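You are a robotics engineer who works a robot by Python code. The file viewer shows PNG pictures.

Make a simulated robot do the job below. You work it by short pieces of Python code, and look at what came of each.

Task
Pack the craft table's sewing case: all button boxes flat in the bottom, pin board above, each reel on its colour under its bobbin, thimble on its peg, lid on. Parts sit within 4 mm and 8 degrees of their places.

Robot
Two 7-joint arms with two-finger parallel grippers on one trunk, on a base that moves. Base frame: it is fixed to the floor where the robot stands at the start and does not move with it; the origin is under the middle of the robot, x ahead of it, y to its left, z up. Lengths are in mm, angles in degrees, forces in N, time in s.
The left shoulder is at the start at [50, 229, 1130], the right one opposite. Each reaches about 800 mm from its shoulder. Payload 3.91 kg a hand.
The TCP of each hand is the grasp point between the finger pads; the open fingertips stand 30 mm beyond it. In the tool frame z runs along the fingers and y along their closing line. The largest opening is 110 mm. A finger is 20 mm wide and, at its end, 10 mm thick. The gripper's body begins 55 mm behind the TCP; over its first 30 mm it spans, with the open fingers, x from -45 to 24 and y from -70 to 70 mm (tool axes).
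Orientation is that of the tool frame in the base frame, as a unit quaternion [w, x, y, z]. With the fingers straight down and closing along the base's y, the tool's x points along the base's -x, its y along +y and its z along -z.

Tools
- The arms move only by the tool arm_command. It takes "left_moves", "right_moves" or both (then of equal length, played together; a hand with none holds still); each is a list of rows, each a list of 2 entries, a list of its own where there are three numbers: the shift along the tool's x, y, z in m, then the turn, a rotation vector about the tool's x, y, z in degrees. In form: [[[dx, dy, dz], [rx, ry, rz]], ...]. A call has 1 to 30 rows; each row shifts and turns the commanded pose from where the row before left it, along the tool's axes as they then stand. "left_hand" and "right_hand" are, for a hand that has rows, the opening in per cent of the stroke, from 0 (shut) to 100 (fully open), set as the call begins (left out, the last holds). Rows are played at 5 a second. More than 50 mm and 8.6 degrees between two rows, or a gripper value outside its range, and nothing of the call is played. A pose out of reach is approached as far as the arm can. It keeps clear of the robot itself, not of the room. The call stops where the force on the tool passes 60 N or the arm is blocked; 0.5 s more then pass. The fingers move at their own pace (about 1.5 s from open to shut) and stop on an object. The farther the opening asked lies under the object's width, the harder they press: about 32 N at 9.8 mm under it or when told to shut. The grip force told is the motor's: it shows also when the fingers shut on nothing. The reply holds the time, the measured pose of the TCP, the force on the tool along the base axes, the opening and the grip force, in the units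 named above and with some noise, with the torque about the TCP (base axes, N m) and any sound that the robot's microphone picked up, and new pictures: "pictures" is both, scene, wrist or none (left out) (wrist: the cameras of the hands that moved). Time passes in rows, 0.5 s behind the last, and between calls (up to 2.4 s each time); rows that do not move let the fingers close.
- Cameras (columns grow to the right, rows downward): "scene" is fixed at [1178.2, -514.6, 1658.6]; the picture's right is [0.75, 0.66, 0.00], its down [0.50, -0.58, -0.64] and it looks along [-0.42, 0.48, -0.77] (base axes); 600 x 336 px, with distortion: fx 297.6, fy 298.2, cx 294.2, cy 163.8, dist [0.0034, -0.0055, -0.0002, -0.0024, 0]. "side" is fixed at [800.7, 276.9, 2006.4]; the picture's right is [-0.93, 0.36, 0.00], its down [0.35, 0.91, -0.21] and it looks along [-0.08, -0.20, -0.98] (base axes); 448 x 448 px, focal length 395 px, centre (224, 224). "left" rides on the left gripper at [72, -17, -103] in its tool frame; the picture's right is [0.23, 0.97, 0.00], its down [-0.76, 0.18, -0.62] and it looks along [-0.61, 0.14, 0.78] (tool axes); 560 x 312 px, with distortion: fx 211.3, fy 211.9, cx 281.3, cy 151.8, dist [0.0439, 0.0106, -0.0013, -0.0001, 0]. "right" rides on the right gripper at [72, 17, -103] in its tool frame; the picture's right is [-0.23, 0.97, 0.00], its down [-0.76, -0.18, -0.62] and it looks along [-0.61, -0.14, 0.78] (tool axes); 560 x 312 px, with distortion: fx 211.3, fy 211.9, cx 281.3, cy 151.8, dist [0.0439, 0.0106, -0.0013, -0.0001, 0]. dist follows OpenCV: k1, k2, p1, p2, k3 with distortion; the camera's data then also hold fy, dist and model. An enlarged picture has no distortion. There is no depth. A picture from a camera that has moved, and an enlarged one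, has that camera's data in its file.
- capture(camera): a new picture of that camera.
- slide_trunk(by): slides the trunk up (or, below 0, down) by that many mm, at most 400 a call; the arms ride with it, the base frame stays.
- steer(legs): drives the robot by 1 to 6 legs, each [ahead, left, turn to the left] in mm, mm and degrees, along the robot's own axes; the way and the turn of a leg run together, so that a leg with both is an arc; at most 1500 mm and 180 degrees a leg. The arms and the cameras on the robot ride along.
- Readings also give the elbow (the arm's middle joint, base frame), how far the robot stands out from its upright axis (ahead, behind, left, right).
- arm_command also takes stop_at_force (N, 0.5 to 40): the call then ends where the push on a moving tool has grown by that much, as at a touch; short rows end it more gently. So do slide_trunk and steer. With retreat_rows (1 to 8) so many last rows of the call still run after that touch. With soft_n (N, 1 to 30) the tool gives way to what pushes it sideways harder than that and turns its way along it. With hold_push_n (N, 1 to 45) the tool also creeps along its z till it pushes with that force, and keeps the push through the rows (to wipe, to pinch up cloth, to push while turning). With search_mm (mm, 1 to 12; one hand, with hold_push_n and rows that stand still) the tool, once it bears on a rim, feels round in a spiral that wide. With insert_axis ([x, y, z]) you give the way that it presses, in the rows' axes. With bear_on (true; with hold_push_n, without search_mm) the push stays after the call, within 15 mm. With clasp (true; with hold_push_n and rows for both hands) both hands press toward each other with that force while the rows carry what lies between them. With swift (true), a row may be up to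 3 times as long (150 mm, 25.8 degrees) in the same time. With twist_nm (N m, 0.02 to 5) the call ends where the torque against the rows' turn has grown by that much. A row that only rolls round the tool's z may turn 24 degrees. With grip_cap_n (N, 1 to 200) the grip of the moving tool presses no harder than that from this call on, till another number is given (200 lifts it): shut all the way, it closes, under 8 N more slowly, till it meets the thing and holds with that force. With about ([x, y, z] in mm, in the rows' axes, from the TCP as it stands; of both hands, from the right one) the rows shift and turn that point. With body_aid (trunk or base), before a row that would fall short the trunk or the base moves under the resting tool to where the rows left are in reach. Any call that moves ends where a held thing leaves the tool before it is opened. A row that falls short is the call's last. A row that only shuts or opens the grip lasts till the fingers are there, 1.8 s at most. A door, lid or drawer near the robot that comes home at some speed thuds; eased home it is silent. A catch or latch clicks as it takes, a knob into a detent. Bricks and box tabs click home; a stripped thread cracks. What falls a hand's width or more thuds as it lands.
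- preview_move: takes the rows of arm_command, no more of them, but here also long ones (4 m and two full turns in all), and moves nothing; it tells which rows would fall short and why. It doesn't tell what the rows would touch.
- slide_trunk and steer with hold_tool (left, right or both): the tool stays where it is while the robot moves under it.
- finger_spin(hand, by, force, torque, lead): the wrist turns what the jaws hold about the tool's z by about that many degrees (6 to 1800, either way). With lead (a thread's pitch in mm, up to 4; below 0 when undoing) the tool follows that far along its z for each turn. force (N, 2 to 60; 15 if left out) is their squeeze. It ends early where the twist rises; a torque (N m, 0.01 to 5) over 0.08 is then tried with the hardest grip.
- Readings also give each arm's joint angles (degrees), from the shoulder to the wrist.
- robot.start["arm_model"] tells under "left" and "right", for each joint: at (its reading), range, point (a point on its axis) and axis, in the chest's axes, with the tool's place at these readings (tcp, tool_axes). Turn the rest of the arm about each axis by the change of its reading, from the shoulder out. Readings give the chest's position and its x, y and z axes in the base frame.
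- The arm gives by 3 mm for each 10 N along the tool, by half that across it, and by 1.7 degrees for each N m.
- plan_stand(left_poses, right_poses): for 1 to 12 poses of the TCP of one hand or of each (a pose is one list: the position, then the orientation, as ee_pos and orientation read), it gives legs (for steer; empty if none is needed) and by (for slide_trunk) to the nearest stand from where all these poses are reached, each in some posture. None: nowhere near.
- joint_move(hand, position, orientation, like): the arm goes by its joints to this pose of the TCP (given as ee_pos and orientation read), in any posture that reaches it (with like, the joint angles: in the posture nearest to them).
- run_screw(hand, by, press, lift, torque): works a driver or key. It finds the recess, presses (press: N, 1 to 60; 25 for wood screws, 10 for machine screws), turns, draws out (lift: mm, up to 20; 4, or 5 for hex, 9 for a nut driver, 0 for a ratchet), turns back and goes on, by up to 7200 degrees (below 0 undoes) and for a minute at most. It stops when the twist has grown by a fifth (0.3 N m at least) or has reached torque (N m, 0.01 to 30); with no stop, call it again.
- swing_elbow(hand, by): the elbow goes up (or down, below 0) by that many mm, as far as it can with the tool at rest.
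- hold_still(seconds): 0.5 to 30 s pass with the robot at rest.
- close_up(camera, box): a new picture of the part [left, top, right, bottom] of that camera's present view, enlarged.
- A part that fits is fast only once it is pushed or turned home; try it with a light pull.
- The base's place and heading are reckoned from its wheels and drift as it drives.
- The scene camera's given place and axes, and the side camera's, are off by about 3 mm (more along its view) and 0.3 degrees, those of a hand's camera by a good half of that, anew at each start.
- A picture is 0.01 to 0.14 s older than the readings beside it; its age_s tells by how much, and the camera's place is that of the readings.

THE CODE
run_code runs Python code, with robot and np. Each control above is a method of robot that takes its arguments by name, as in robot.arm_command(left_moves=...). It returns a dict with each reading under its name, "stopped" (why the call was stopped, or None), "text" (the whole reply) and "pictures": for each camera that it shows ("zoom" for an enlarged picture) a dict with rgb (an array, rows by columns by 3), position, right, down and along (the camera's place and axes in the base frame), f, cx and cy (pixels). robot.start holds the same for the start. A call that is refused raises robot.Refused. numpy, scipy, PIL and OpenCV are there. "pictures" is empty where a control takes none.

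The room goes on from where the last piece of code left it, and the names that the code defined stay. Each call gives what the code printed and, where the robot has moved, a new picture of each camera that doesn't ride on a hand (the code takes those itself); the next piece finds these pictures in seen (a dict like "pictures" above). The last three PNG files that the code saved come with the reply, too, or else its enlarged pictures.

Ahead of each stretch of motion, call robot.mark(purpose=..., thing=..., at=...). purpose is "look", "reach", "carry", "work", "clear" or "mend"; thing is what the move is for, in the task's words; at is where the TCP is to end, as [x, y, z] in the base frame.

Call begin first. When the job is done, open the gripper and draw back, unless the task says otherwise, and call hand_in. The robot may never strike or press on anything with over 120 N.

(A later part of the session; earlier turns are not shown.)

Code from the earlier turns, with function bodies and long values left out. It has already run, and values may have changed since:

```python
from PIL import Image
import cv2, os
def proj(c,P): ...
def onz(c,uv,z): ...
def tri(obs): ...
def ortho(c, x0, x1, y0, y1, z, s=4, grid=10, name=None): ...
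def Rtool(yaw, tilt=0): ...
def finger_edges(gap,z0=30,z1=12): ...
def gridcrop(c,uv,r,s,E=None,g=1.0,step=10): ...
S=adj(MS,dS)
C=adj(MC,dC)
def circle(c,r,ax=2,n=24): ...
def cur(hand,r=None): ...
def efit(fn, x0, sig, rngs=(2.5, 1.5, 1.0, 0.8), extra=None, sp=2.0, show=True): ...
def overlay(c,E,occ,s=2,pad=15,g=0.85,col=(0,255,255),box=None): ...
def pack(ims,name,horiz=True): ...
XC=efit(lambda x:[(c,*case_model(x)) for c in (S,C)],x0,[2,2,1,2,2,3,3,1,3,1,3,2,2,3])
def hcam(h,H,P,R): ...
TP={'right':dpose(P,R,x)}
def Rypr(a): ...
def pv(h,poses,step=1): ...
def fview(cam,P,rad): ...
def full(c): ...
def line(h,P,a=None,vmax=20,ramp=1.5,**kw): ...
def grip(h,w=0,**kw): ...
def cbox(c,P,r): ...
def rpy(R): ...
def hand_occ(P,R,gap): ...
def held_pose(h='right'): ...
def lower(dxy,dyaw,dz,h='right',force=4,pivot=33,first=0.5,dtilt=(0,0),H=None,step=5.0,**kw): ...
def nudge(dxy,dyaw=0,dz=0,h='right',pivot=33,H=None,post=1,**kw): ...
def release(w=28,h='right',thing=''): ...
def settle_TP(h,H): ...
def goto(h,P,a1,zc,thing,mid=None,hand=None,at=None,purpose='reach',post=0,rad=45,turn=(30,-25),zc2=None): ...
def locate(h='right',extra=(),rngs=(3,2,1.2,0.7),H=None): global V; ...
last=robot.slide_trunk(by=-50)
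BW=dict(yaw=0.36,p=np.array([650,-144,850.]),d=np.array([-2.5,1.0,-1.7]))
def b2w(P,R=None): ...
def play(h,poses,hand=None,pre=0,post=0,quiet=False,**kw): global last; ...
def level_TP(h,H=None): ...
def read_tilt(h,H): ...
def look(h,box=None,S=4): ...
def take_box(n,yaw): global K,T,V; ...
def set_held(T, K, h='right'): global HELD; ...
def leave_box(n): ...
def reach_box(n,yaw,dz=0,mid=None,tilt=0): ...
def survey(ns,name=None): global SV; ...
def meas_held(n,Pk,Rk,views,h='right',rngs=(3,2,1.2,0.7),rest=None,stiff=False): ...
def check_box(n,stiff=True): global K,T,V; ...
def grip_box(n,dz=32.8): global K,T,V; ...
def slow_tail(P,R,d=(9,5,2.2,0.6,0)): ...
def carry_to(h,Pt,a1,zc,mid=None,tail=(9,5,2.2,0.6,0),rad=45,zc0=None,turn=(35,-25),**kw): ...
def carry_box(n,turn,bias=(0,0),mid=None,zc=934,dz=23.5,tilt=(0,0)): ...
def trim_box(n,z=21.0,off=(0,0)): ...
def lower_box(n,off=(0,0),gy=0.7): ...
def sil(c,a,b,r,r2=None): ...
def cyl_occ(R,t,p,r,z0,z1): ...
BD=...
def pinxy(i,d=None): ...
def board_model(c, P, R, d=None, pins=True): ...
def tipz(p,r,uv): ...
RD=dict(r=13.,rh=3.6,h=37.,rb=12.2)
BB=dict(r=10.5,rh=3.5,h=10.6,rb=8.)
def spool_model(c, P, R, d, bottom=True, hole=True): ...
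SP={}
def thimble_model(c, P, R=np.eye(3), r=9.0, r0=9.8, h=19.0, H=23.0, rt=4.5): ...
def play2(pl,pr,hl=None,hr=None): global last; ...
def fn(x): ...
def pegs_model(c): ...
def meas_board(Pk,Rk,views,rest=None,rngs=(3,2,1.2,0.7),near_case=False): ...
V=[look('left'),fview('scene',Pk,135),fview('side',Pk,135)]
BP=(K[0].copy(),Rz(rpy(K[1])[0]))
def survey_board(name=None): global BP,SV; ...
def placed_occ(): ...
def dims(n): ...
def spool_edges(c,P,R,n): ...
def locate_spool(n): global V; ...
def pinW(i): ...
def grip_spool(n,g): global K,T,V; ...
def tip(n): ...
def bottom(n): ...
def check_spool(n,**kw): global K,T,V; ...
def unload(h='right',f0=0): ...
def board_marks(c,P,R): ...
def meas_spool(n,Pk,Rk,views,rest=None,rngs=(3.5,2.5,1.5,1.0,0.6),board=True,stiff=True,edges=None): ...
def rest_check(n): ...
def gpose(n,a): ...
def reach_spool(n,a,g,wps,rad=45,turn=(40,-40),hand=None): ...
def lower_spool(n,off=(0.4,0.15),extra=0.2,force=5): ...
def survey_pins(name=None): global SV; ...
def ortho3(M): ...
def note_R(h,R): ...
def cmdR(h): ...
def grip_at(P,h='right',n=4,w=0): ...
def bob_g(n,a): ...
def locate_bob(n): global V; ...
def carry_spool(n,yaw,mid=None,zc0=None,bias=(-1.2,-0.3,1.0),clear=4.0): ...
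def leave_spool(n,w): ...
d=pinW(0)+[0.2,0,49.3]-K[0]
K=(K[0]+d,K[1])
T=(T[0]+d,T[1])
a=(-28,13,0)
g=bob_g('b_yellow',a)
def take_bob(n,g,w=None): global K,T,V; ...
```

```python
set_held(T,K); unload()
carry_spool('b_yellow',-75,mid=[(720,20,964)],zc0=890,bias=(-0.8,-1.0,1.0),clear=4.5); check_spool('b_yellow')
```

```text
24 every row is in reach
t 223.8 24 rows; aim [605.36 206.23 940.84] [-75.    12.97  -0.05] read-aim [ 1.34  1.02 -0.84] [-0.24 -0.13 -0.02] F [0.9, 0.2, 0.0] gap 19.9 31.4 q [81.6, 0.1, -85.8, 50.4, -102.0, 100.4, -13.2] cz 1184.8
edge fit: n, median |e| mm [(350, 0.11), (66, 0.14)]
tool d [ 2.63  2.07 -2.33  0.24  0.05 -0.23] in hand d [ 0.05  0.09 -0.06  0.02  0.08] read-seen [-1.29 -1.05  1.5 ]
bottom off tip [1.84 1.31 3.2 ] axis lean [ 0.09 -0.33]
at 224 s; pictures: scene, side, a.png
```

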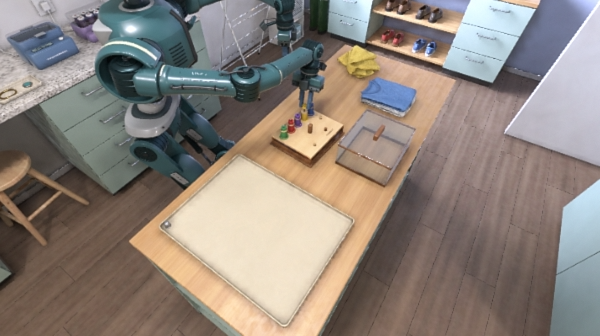

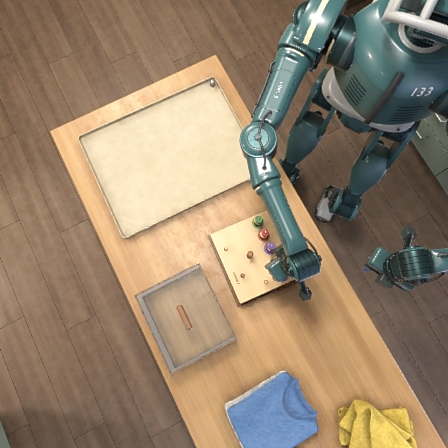

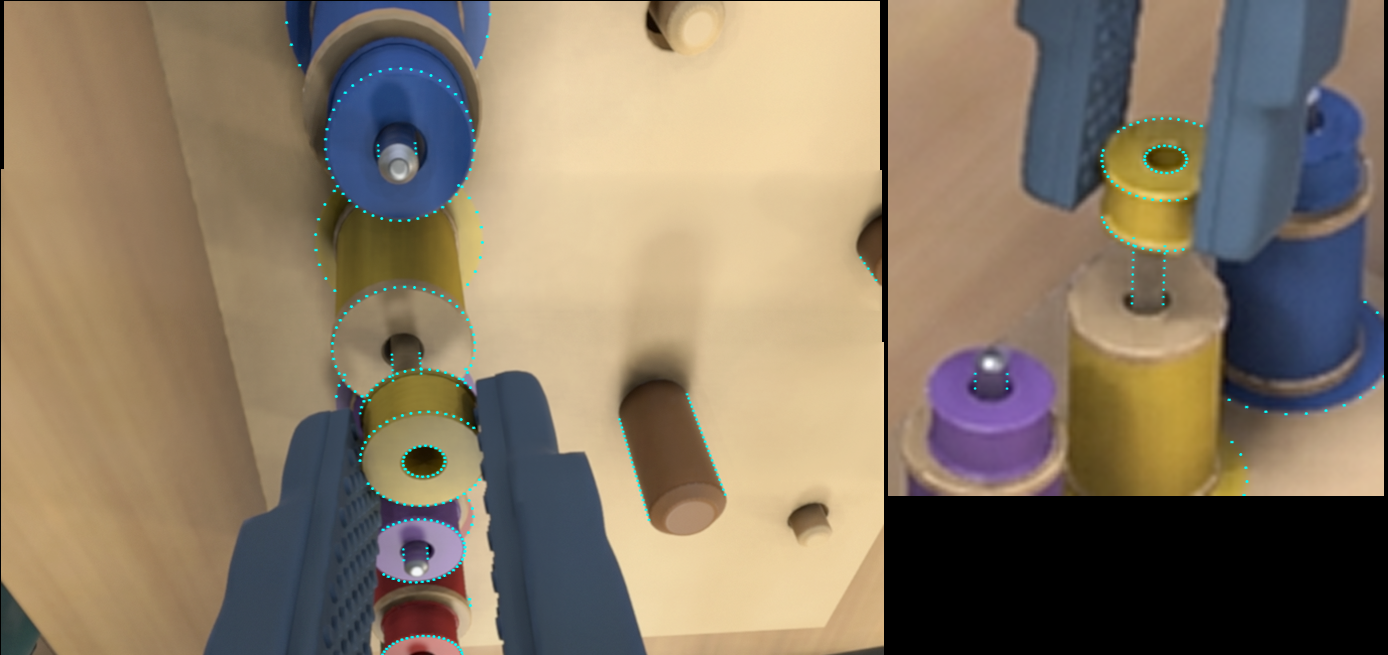

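```python
lower_spool('b_yellow',off=(0.3,0.3),extra=-1.3,force=6); rest_check('b_yellow')
```

```text
t 225.6 7 rows; aim [606.41 207.39 918.96] [-75.01  12.99  -0.05] read-aim [-1.2  -1.75  0.94] [-0.23 -0.14 -0.02] F [-0.5, -0.4, 0.4] gap 19.9 32.2 q [79.9, -0.2, -86.6, 49.9, -102.7, 98.6, -13.1] cz 1184.8
edge fit: n, median |e| mm [(295, 0.1), (60, 0.13)]
tool d [-0.54  0.28  0.9   0.22  0.04 -0.19] in hand d [ 0.07 -0.04 -0.    0.01  0.04] read-seen [-0.66 -2.03  0.03]
bottom off tip [ -0.34   0.77 -15.45] axis lean [ 0.14 -0.59]
above seat 2.1751668500258816
at 226 s; pictures: scene, side, a.png
```

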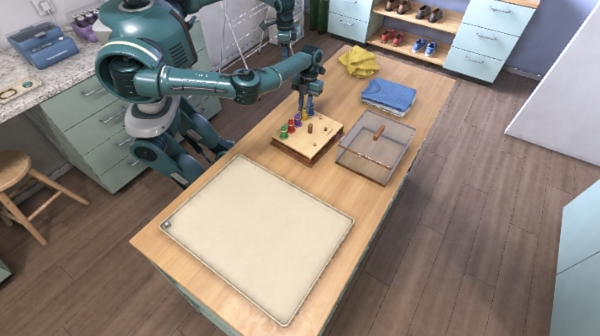

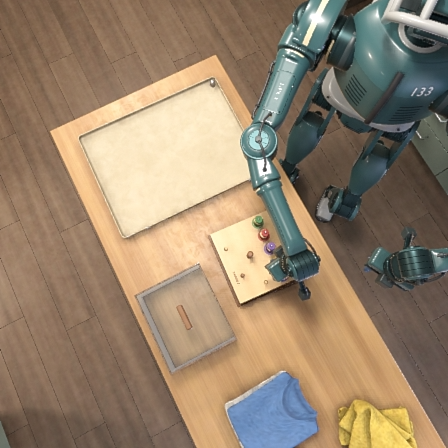

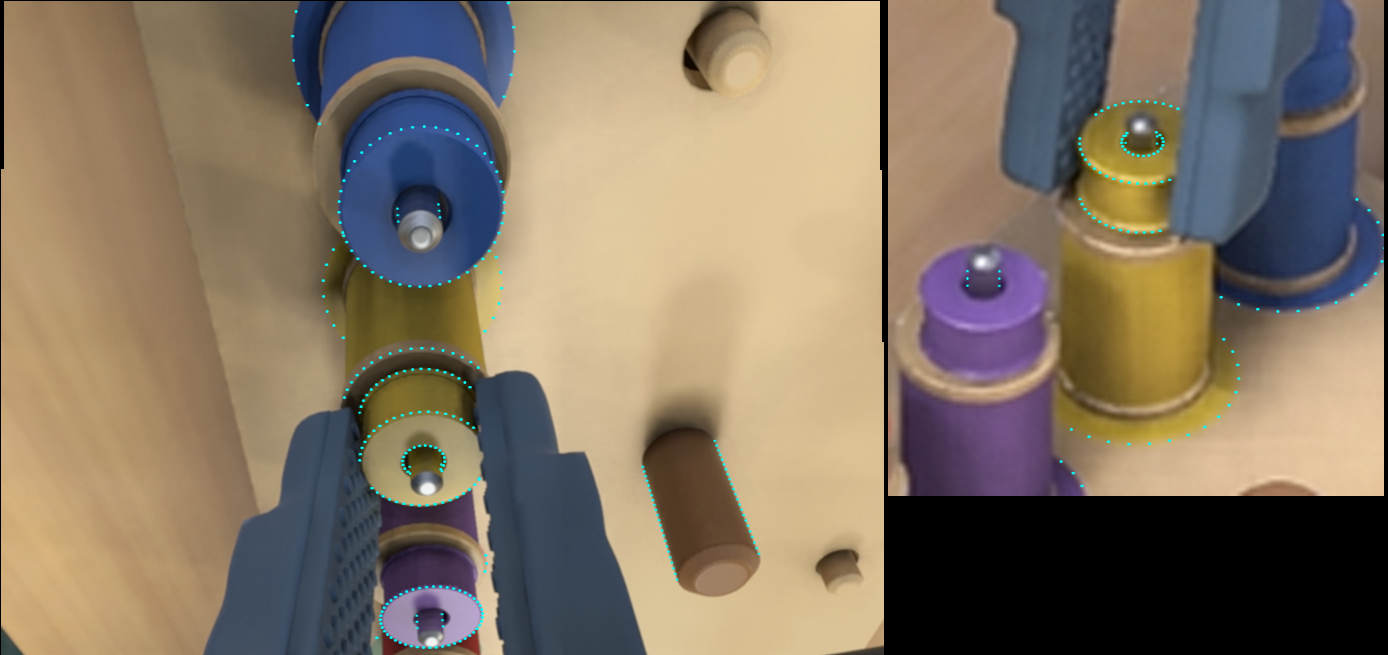

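```python
TH=dict(h=22.,rt=4.9,rs=8.2,zs=4.2,rl=9.0,r0=9.95,r=9.0)
def thimble_edges(c,P,R,n=None,d=None):
    d=d or TH; v=(c['position']-P)@R; a=np.arctan2(v[1],v[0])+np.linspace(-1.4,1.4,22); q=np.c_[d['r0']*np.cos(a),d['r0']*np.sin(a),np.full(22,-d['h']+0.6)]
    E=np.concatenate([circle((0,0,0),d['rt'],2,24),np.stack([q[:-1],q[1:]],1)])@R.T+P
    return np.concatenate([E,np.array(sil(c,P+R@[0,0,-d['h']+3],P+R@[0,0,-d['zs']],d['rl'],d['rs']))]),cyl_occ(R,P,np.zeros(3),7.5,-d['h']+1,-4)
def fn(x):
    d=dict(TH,rt=x[3],rs=x[4],rl=x[5],r0=x[6],h=x[2]-801.7); return [(c,*thimble_edges(c,x[:3],np.eye(3),d=d)) for c in (S,C)]
x=efit(fn,[571.7,-432.2,823.6,4.9,8.2,9,9.95],[1,1,1,.5,.5,.5,.5],rngs=(1.2,0.8,0.6),sp=0.8); print(x); TH.update(rt=x[3],rs=x[4],rl=x[5],r0=x[6],h=x[2]-801.7); SP['thimble']=x[:3].copy()
ims=[overlay(*m,s=6,box=cbox(m[0],x[:3]-[0,0,10],50)) for m in fn(x)]
rim=[]
for z in (808,810,812):
    A=ortho(S,545,605,-465,-405,z,s=5,grid=0); B=ortho(C,545,605,-465,-405,z,s=5,grid=0); m=np.where(((np.indices(A.shape[:2])//30).sum(0)%2==0)[...,None],A,B); rim.append(m)
pack([pack(ims,None),pack(rim,None)],'a.png',False)
_d=dims
def dims(n): return TH if n=='thimble' else (RD if n[0]=='r' else BB)
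pegW=BP[0]+BP[1]@[BD['tx'],BD['ty'],0]; print(pegW)
gT=np.r_[SP['thimble'][:2],842.]
for y in (-10,-40,-70): print(y,pv('right',[(np.array([660,0,955.]),Rtool(-70)),(np.array([680,-300,915.]),Rtool(y)),(gT+[0,0,40],Rtool(y)),(gT,Rtool(y)),(gT+[0,0,30],Rtool(y)),(np.array([700,-200,930.]),Rtool(y)),(pegW+[0,0,90],Rtool(-70)),(pegW+[0,0,40],Rtool(-70))])[:160])
```

```text
edge fit: n, median |e| mm [(77, 0.1), (77, 0.09)]
[ 571.99 -432.12  823.45    4.79    7.99    9.78    9.91]
[713.99 205.78 847.87]
-10 every row is in reach
-40 every row is in reach
-70 every row is in reach
at 226 s; pictures: scene, side, a.png
```

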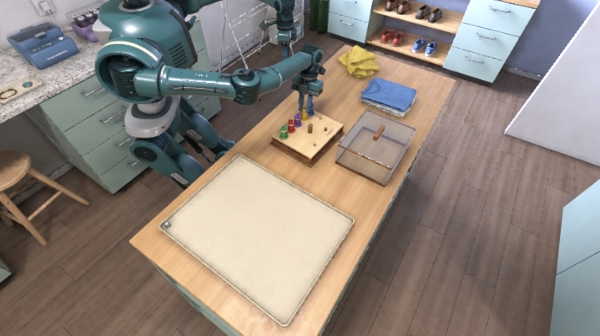

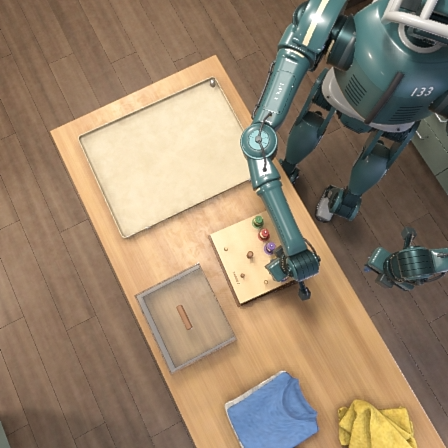

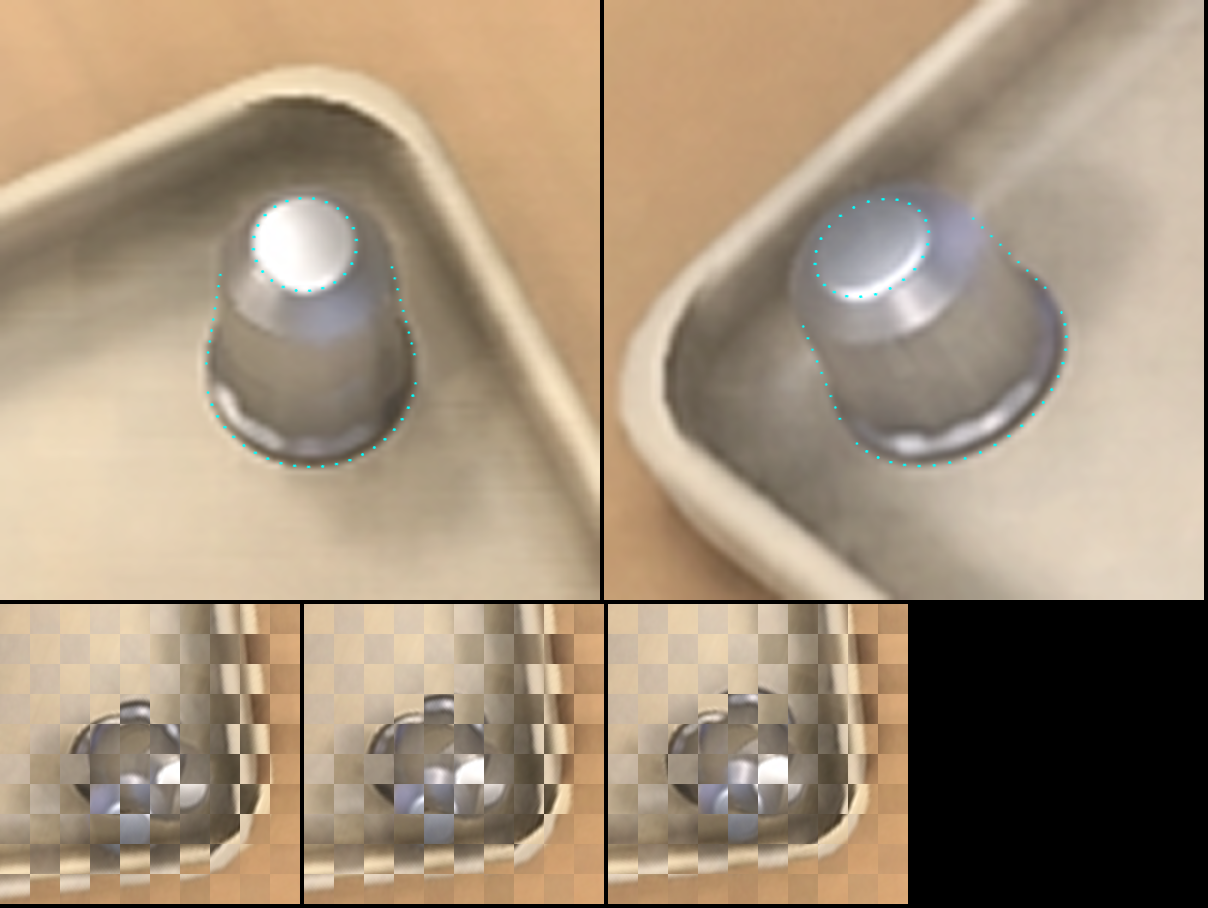

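```python
leave_spool('b_yellow',32)
a=(-50,0,0); g=np.r_[SP['thimble'][:2],843.4]
reach_spool('thimble',a,g+[1.8,1.3,5.0],[(650,0,958),(650,-330,905),np.r_[g[:2],885]],rad=45,turn=(35,-40))
n='thimble'; H=look('right',[200,30,370,170]); FC=fview('scene',SP[n],20); V=[H]; P=TP['right'][0]; R=cmdR('right'); gap=last['right_finger_gap']+1; pr=b2w(cur('right')[0])
def fn(x):
    p=P+x; c=hcam('right',H,p,R); E,occ=thimble_edges(c,SP[n],np.eye(3)); return [(c,E,occ+hand_occ(p,R,gap))]
x=efit(fn,pr-P,[1.2,1.2,0.7],rngs=(2.5,1.5,1.0,0.6),sp=0.8); print(x,efit.sd,pr-P-x); TP['right']=(P+x,R); print(TP['right'][0]-g)
pack([overlay(*fn(x)[0],s=1,box=full(H)),gridcrop(FC,proj(FC,SP[n]),68,4,finger_edges(gap)@R.T+P+x,0.8,0)],'a.png');
```

```text
20 every row is in reach
t 230.4 20 rows; aim [ 573.79 -430.82  848.4 ] [-50.  -0.   0.] read-aim [-2.08 -0.06  1.2 ] [-0.21  0.1   0.05] F [-0.2, 0.8, 0.3] gap 31.8 0.1 q [64.6, 128.3, -115.8, 129.5, -109.9, 45.2, -82.3] cz 1189.4
edge fit: n, median |e| mm [(75, 0.16)]
[-3.69  1.18  1.22] [0.2  0.29 0.63] [ 1.61 -1.25 -0.02]
[-1.89  2.48  6.22]
at 230 s; pictures: scene, side, a.png
```

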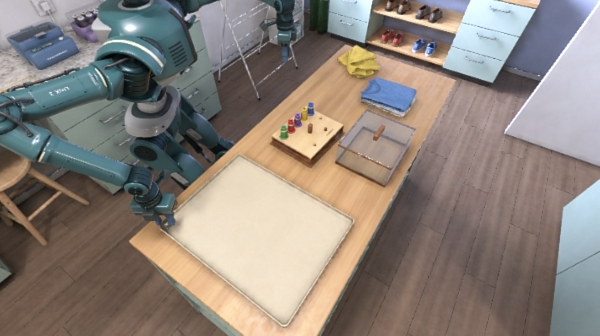

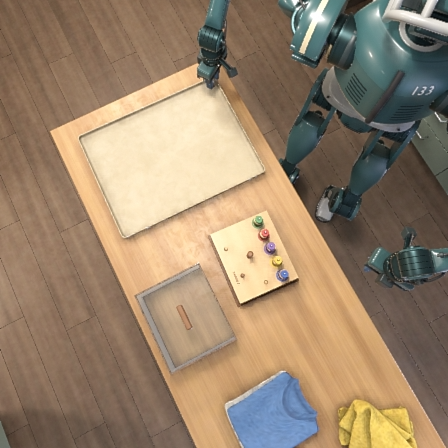

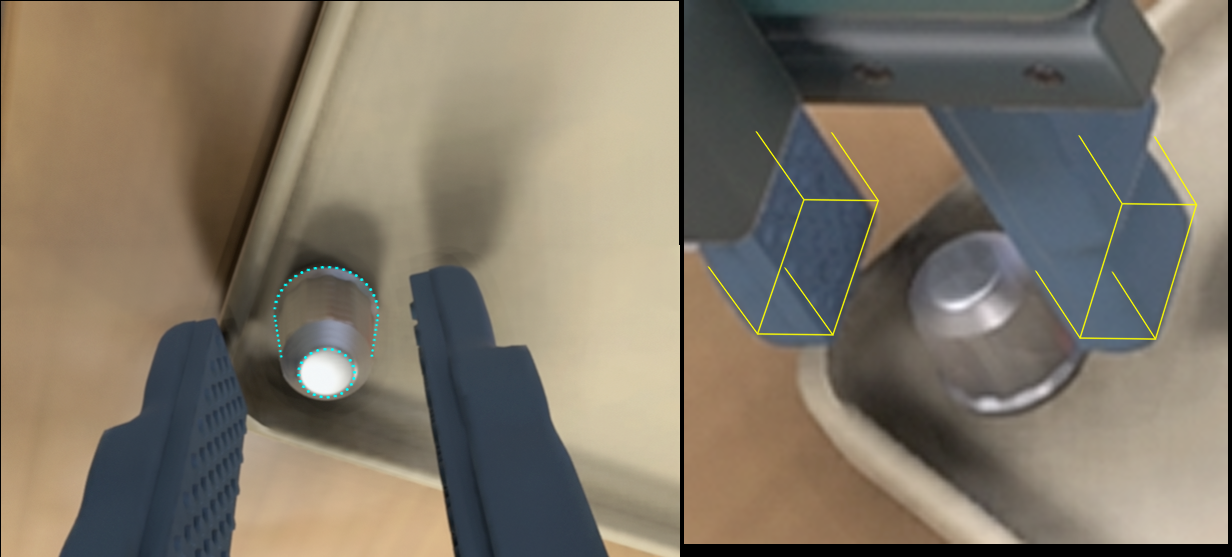

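```python
TP['right']=(TP['right'][0]+[0.5,-0.6,-1.0],TP['right'][1]); P,R=TP['right']
play('right',[(np.r_[g[:2],g[2]+1.8],R),(g,R)],stop_at_force=3); grip('right',0)
V=[look('right',[200,30,370,170]),fview('scene',SP[n]-[0,0,8],20)]
T,K=meas_spool(n,SP[n],np.eye(3),V,rest=SP[n][2],board=False,stiff=False,rngs=(2,1.5,1,0.6),edges=thimble_edges); print('moved',K[0]-SP[n],rpy(K[1]),'in hand',(K[0]-T[0])@T[1])
```

```text
t 231.4 2 rows; aim [ 571.99 -432.12  843.4 ] [-50.04  -0.03   0.02] read-aim [-0.87 -0.87  4.  ] [-0.27  0.23 -0.18] F [-0.1, -1.2, 0.4] gap 31.8 0.1 q [65.6, 128.3, -116.6, 129.0, -110.0, 45.5, -82.8] cz 1189.4
   ["stopped in row 2 (right hand): the force on the tool changed by as much as was asked; the commanded pose now lies on the row's line, as far along as the tool got"]
t 232.2 1 rows; aim [ 571.12 -432.99  847.4 ] [-50.31   0.2   -0.16] read-aim [ 3.3  -0.28 -0.3 ] [0. 0. 0.] F [-0.6, -0.2, 1.2] gap 17.4 32.6 q [64.3, 128.0, -115.8, 128.9, -109.6, 44.6, -82.7] cz 1188.9
edge fit: n, median |e| mm [(49, 0.15), (35, 1.6)]
tool d [ 2.53  0.71 -0.46  0.05 -0.03  0.07] in hand d [-0.68 -1.49 -0.46  0.08 -0.04] read-seen [ 0.77 -0.99  0.16]
moved [ 1.83 -0.74  0.  ] [ 0.07  0.   -0.03] in hand [-0.48 -0.2  23.49]
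at 232 s; pictures: scene, side, a.png
```

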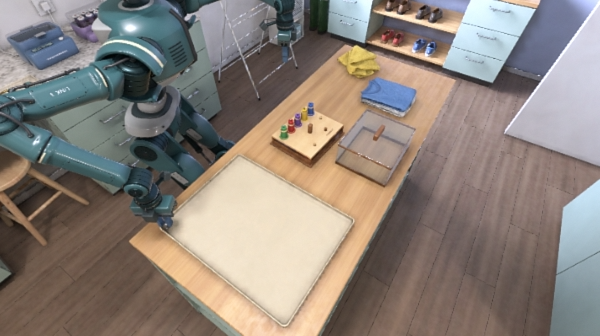

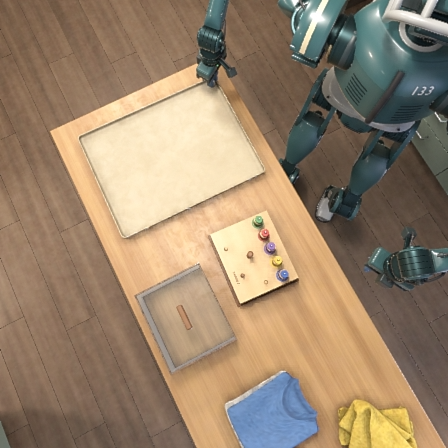

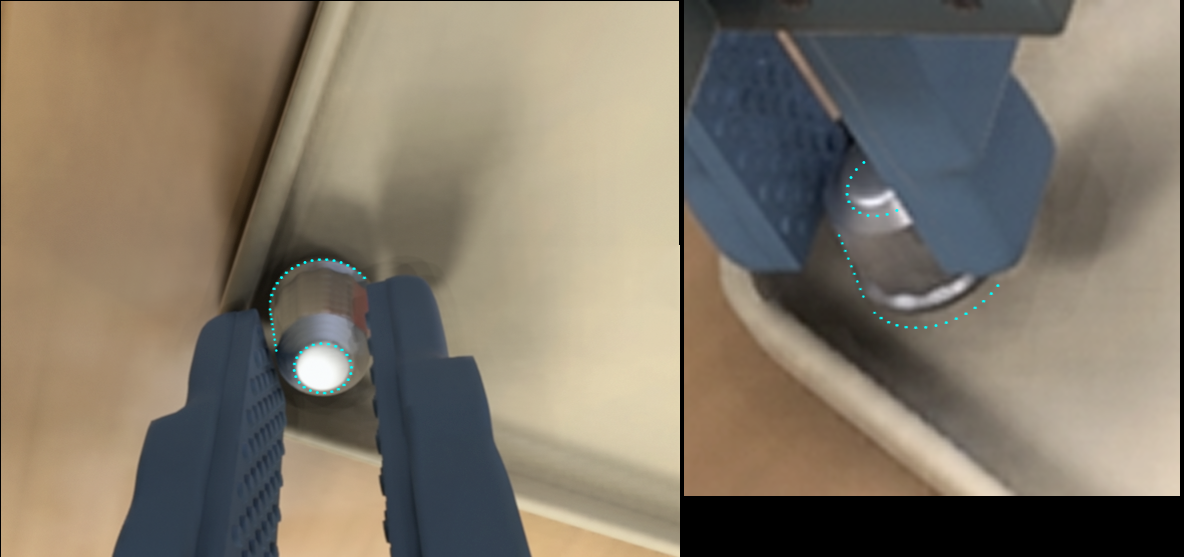

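```python
P,R=T; gap=18.4; FC=fview('scene',SP[n],30); FS=fview('side',SP[n],30)
rows=[]
for z in (811,813,815,817):
    A=ortho(S,545,600,-462,-407,z,s=6,grid=0); B=ortho(C,545,600,-462,-407,z,s=6,grid=0)
    ga,gb=[cv2.normalize(cv2.cvtColor(q,cv2.COLOR_RGB2GRAY),None,0,255,cv2.NORM_MINMAX) for q in (A,B)]; m=np.dstack([ga,gb,gb]); cv2.putText(m,str(z),(5,20),0,0.7,(255,255,0),2); rows.append(m)
ph=(K[0]-T[0]); P2=SP[n]-ph; print(P2)
ims=[gridcrop(c,proj(c,SP[n]),70,4,np.concatenate([finger_edges(gap)@R.T+P2,thimble_edges(c,SP[n],np.eye(3))[0]]),0.7,0) for c in (FC,FS)]
pack([pack(rows,None),pack(ims,None)],'a.png',False);
```

```text
[ 571.82 -431.53  846.94]
at 232 s; pictures: a.png
```

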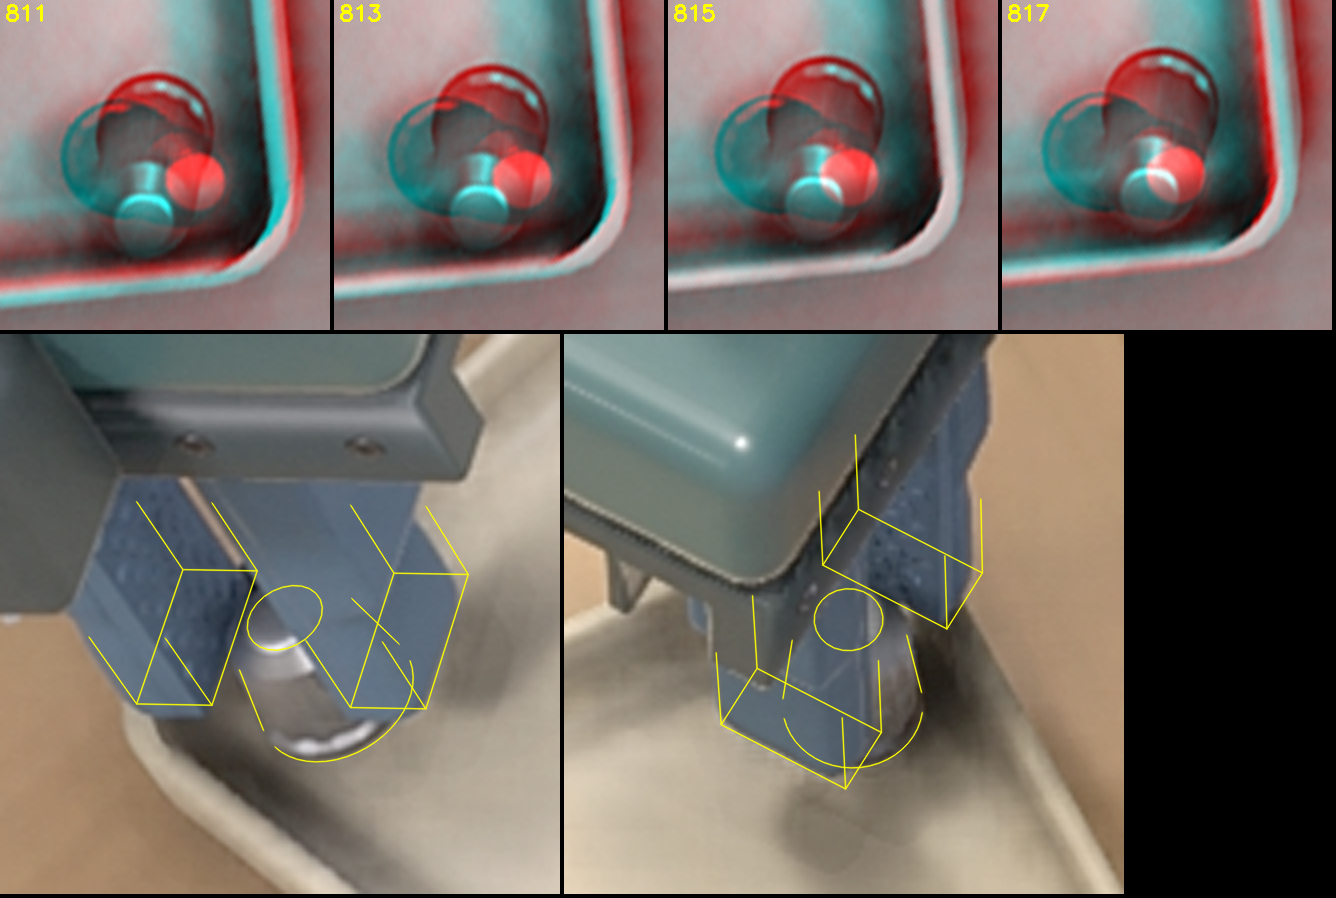

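```python
K=(SP[n].copy(),np.eye(3)); T=(np.array([572.5,-432.2,846.3]),T[1]); set_held(T,K); print(HELD[0])
_tip=tip
def tip(n): return pegW+[0,0,13] if n=='thimble' else _tip(n)
a1=np.array([-70.,0,0]); Pt=tip(n)+[-2,-0.3,TH['h']+6.5]-Rypr(a1)@HELD[0]
robot.mark(purpose='carry',thing='thimble',at=[float(v) for v in Pt-[0,0,19]])
carry_to('right',Pt,a1,Pt[2]+30,[(665,-260,935),(712,20,944)],zc0=885,rad=50,turn=(35,-25))
Pk,Rk=held_pose(); V=[look('right',[150,5,420,185]),fview('scene',Pk-[0,0,22],25)]
T,K=meas_spool(n,Pk,Rk,V,stiff=False,edges=thimble_edges); print('bottom off tip',bottom(n)-tip(n),'lean',np.degrees(K[1][:2,2]),'in hand',(K[0]-T[0])@T[1])
```

```text
[ 0.46 -0.3  22.85]
23 every row is in reach
t 236.9 23 rows; aim [712.43 205.15 911.97] [-70.  -0.   0.] read-aim [-1.31 -1.34  2.83] [-0.1  -0.13  0.19] F [-0.1, 0.2, -0.3] gap 17.4 31.9 q [79.3, 6.4, -82.8, 38.7, -101.4, 85.1, -36.1] cz 1190.8
edge fit: n, median |e| mm [(195, 0.06), (55, 0.25)]
tool d [-1.1  -0.52  2.06  0.27 -0.21  0.02] in hand d [ 0.35  0.62 -0.65 -0.02 -0.29] read-seen [-0.2  -0.82  0.78]
bottom off tip [-2.42 -0.09  9.21] lean [-0.39 -0.23] in hand [ 0.81  0.31 22.2 ]
at 237 s; pictures: scene, side, a.png
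```

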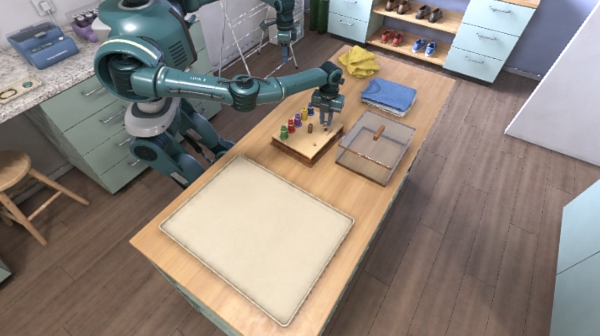

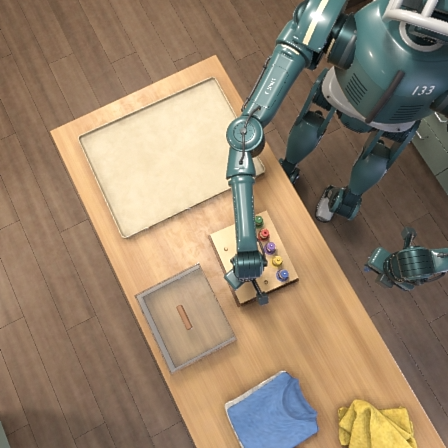

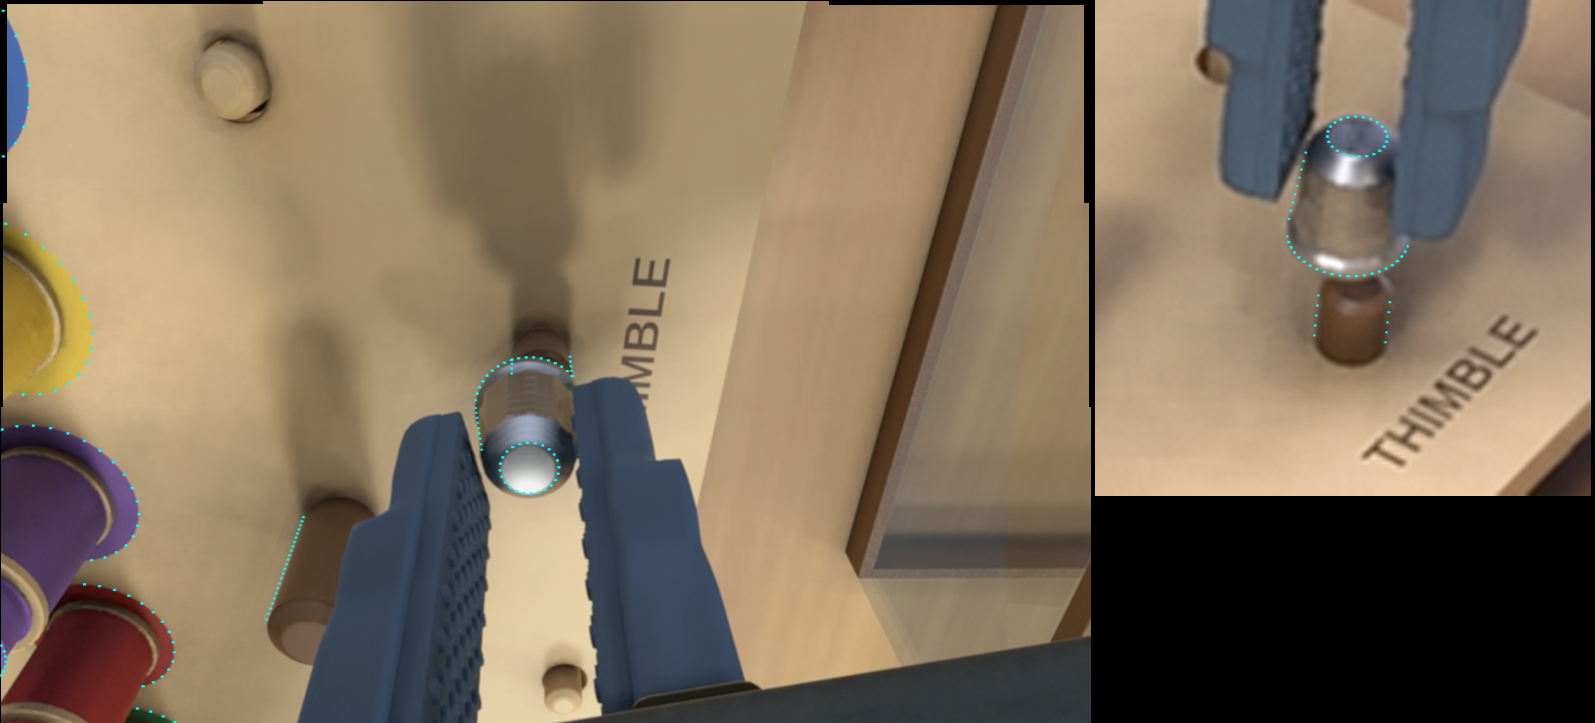

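```python
import inspect
e=bottom(n)-tip(n); print(e)
set_held(T,K)
dz=bottom(n)[2]-BP[0][2]; print(dz)
robot.mark(purpose='carry',thing='thimble',at=[float(v) for v in TP['right'][0]+[-e[0],-e[1],-dz]])
lower(-e[:2],0,dz,force=5,pivot=HELD[0][2]+TH['h'])
Pk,Rk=held_pose()
V=[look('right',V[0]['box']) if 'box' in V[0] else None]
print(V[0] is None)
```

```text
[-2.42 -0.09  9.21]
22.24109196649863
t 238.6 7 rows; aim [713.79 204.78 891.79] [-70.01  -0.07   0.11] read-aim [-0.37 -0.46  1.31] [-0.1  -0.04  0.24] F [-0.1, 1.2, 1.2] gap 17.4 32.7 q [77.5, 4.7, -83.3, 34.7, -101.8, 82.6, -38.3] cz 1190.9
True
at 239 s; pictures: scene, side
```

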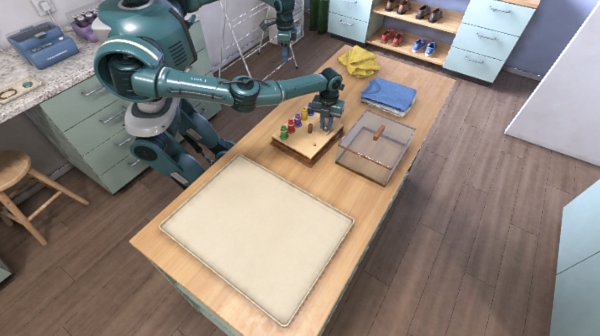

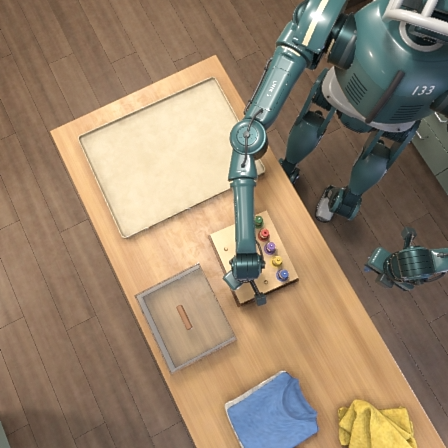

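```python
Pk,Rk=held_pose()
V=[look('right'),fview('scene',Pk,60)]
T,K=meas_spool(n,Pk,Rk,V,edges=thimble_edges)
print('bottom - peg foot',bottom(n)-pegW, rpy(K[1]))
```

```text
edge fit: n, median |e| mm [(134, 0.13), (55, 0.36)]
tool d [ 0.41 -0.08  0.07  0.2  -0.26  0.14] in hand d [-0.12  0.04 -0.02  0.03 -0.03] read-seen [-0.78 -0.38  1.24]
bottom - peg foot [ 0.68 -0.04  0.07] [-19.57  -0.46   0.58]
at 239 s; pictures: a.png
```

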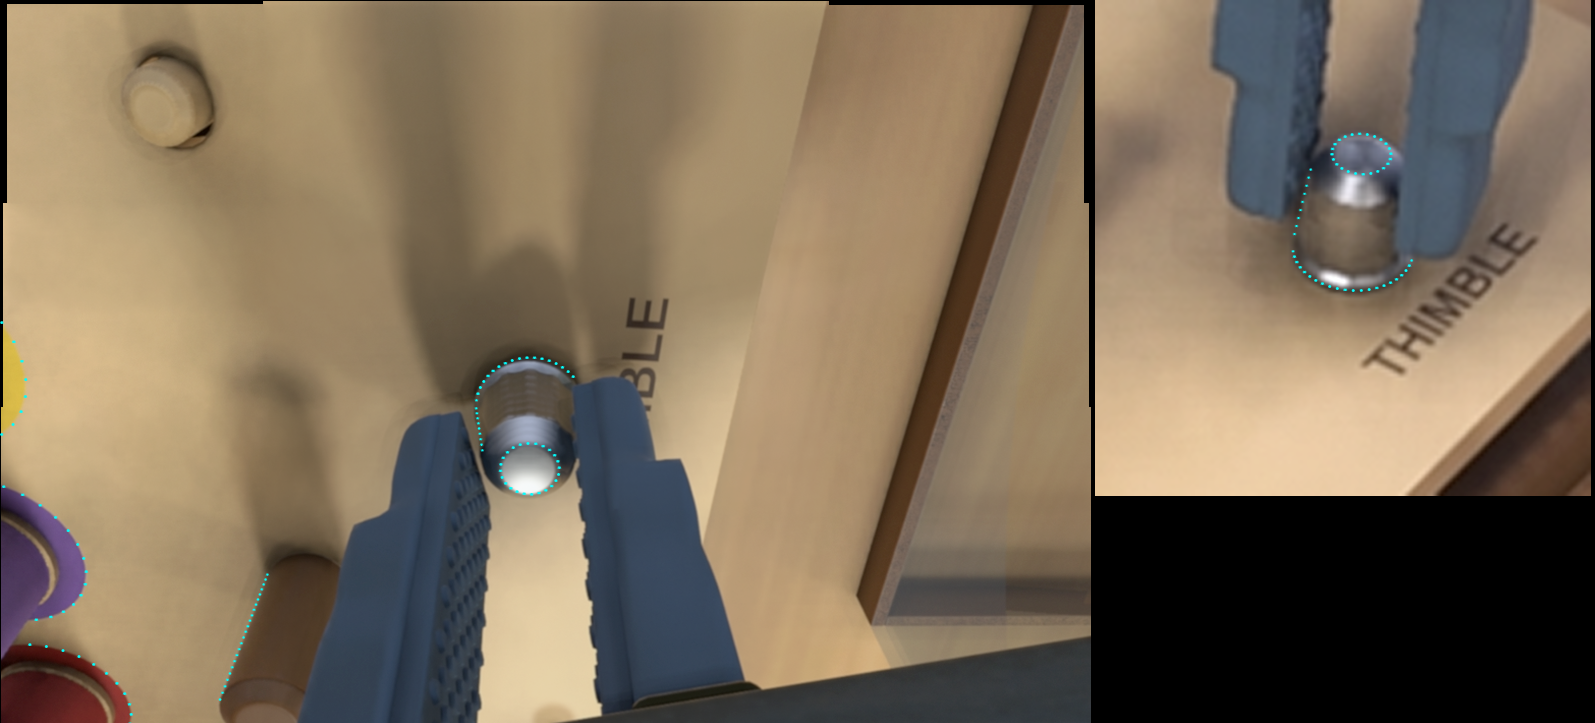

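```python
set_held(T,K)
release(36,thing='thimble')
print(last['right_finger_gap'],last['right_wrist_force'])
Lc=np.array([904,257,870.])
LS=fview('side',Lc,190); LC=fview('scene',Lc,190)
print(LS['rgb'].shape,LC['rgb'].shape)
Image.fromarray(LS['rgb']).save('a.png'); Image.fromarray(LC['rgb']).save('b.png')
print(XC,BW)
```

```text
36.3 [0.1, 0.8, 0.5]
(812, 812, 3) (520, 619, 3)
[661.14 163.67   2.34  85.75 102.71 805.27 824.63   8.55 822.54  16.15 839.77 101.55 118.28 804.37] {'yaw': 0.36, 'p': array([ 650., -144.,  850.]), 'd': array([-2.5,  1. , -1.7])}
at 239 s; pictures: scene, side, a.png, b.png
```

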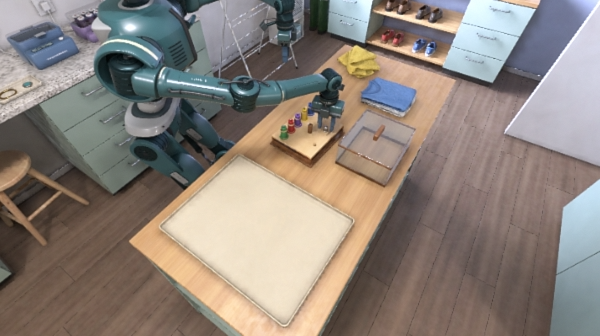

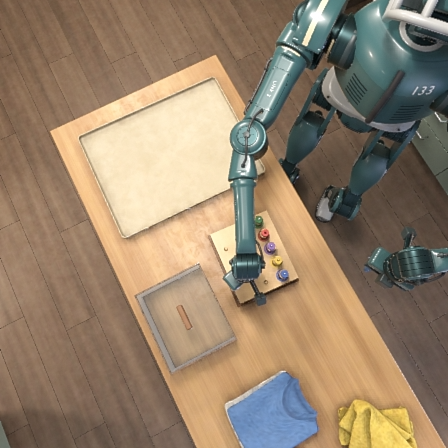

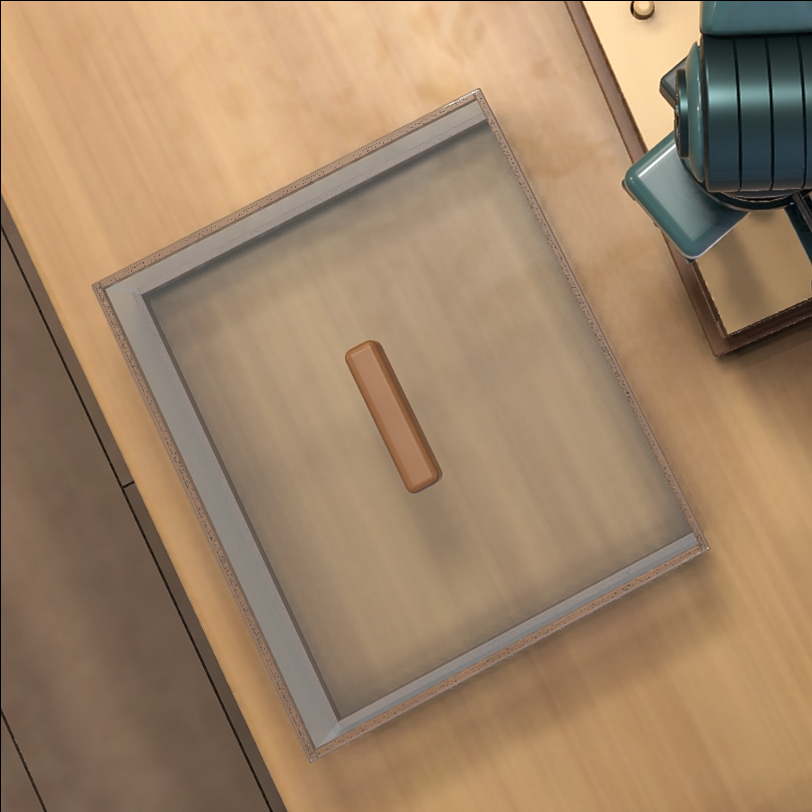

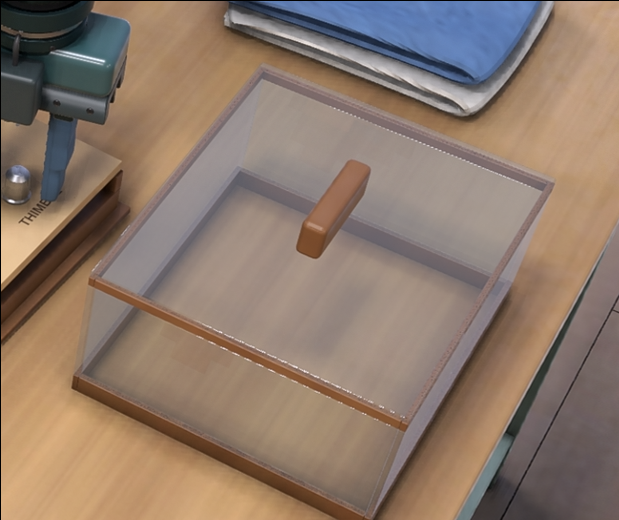

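```python
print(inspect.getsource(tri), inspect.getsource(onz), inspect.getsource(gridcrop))
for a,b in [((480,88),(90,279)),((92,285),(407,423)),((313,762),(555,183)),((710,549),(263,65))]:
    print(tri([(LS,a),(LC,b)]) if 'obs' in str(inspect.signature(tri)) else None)
```

```text
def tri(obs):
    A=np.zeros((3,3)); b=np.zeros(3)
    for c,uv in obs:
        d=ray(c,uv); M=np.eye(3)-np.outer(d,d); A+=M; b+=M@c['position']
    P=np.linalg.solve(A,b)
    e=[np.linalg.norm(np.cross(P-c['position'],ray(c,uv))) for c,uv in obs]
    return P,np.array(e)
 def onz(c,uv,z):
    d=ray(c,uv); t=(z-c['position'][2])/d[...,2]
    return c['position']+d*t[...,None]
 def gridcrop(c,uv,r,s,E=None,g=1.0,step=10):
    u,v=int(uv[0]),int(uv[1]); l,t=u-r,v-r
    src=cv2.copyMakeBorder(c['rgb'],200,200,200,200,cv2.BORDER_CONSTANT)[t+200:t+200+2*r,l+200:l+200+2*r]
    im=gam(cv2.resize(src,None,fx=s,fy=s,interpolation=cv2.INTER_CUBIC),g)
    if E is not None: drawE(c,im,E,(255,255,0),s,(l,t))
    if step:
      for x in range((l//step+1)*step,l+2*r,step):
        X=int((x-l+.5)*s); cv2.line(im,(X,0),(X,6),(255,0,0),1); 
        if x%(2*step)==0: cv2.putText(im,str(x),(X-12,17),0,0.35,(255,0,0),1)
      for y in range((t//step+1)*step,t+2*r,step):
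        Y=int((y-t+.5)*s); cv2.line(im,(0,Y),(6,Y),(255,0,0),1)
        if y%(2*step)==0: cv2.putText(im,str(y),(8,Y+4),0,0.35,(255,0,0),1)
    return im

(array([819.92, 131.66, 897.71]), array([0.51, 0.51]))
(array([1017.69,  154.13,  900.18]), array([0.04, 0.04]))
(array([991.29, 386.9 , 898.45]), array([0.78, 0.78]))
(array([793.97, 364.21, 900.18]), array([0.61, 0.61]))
at 239 s; pictures: none, as the robot has not moved
```

```python
ims=[gridcrop(LC,uv,40,5) for uv in [(90,285),(80,378),(405,425),(550,188)]]
ims2=[gridcrop(LS,uv,40,5) for uv in [(478,100),(115,290),(320,745),(695,545)]]
ims3=[gridcrop(LC,(333,210),60,5),gridcrop(LS,(393,416),100,3),gridcrop(LC,(370,490),40,5)]
pack([pack(ims,None),pack(ims2,None),pack(ims3,None)],'a.png',False)
```

```text
at 239 s; pictures: a.png
```

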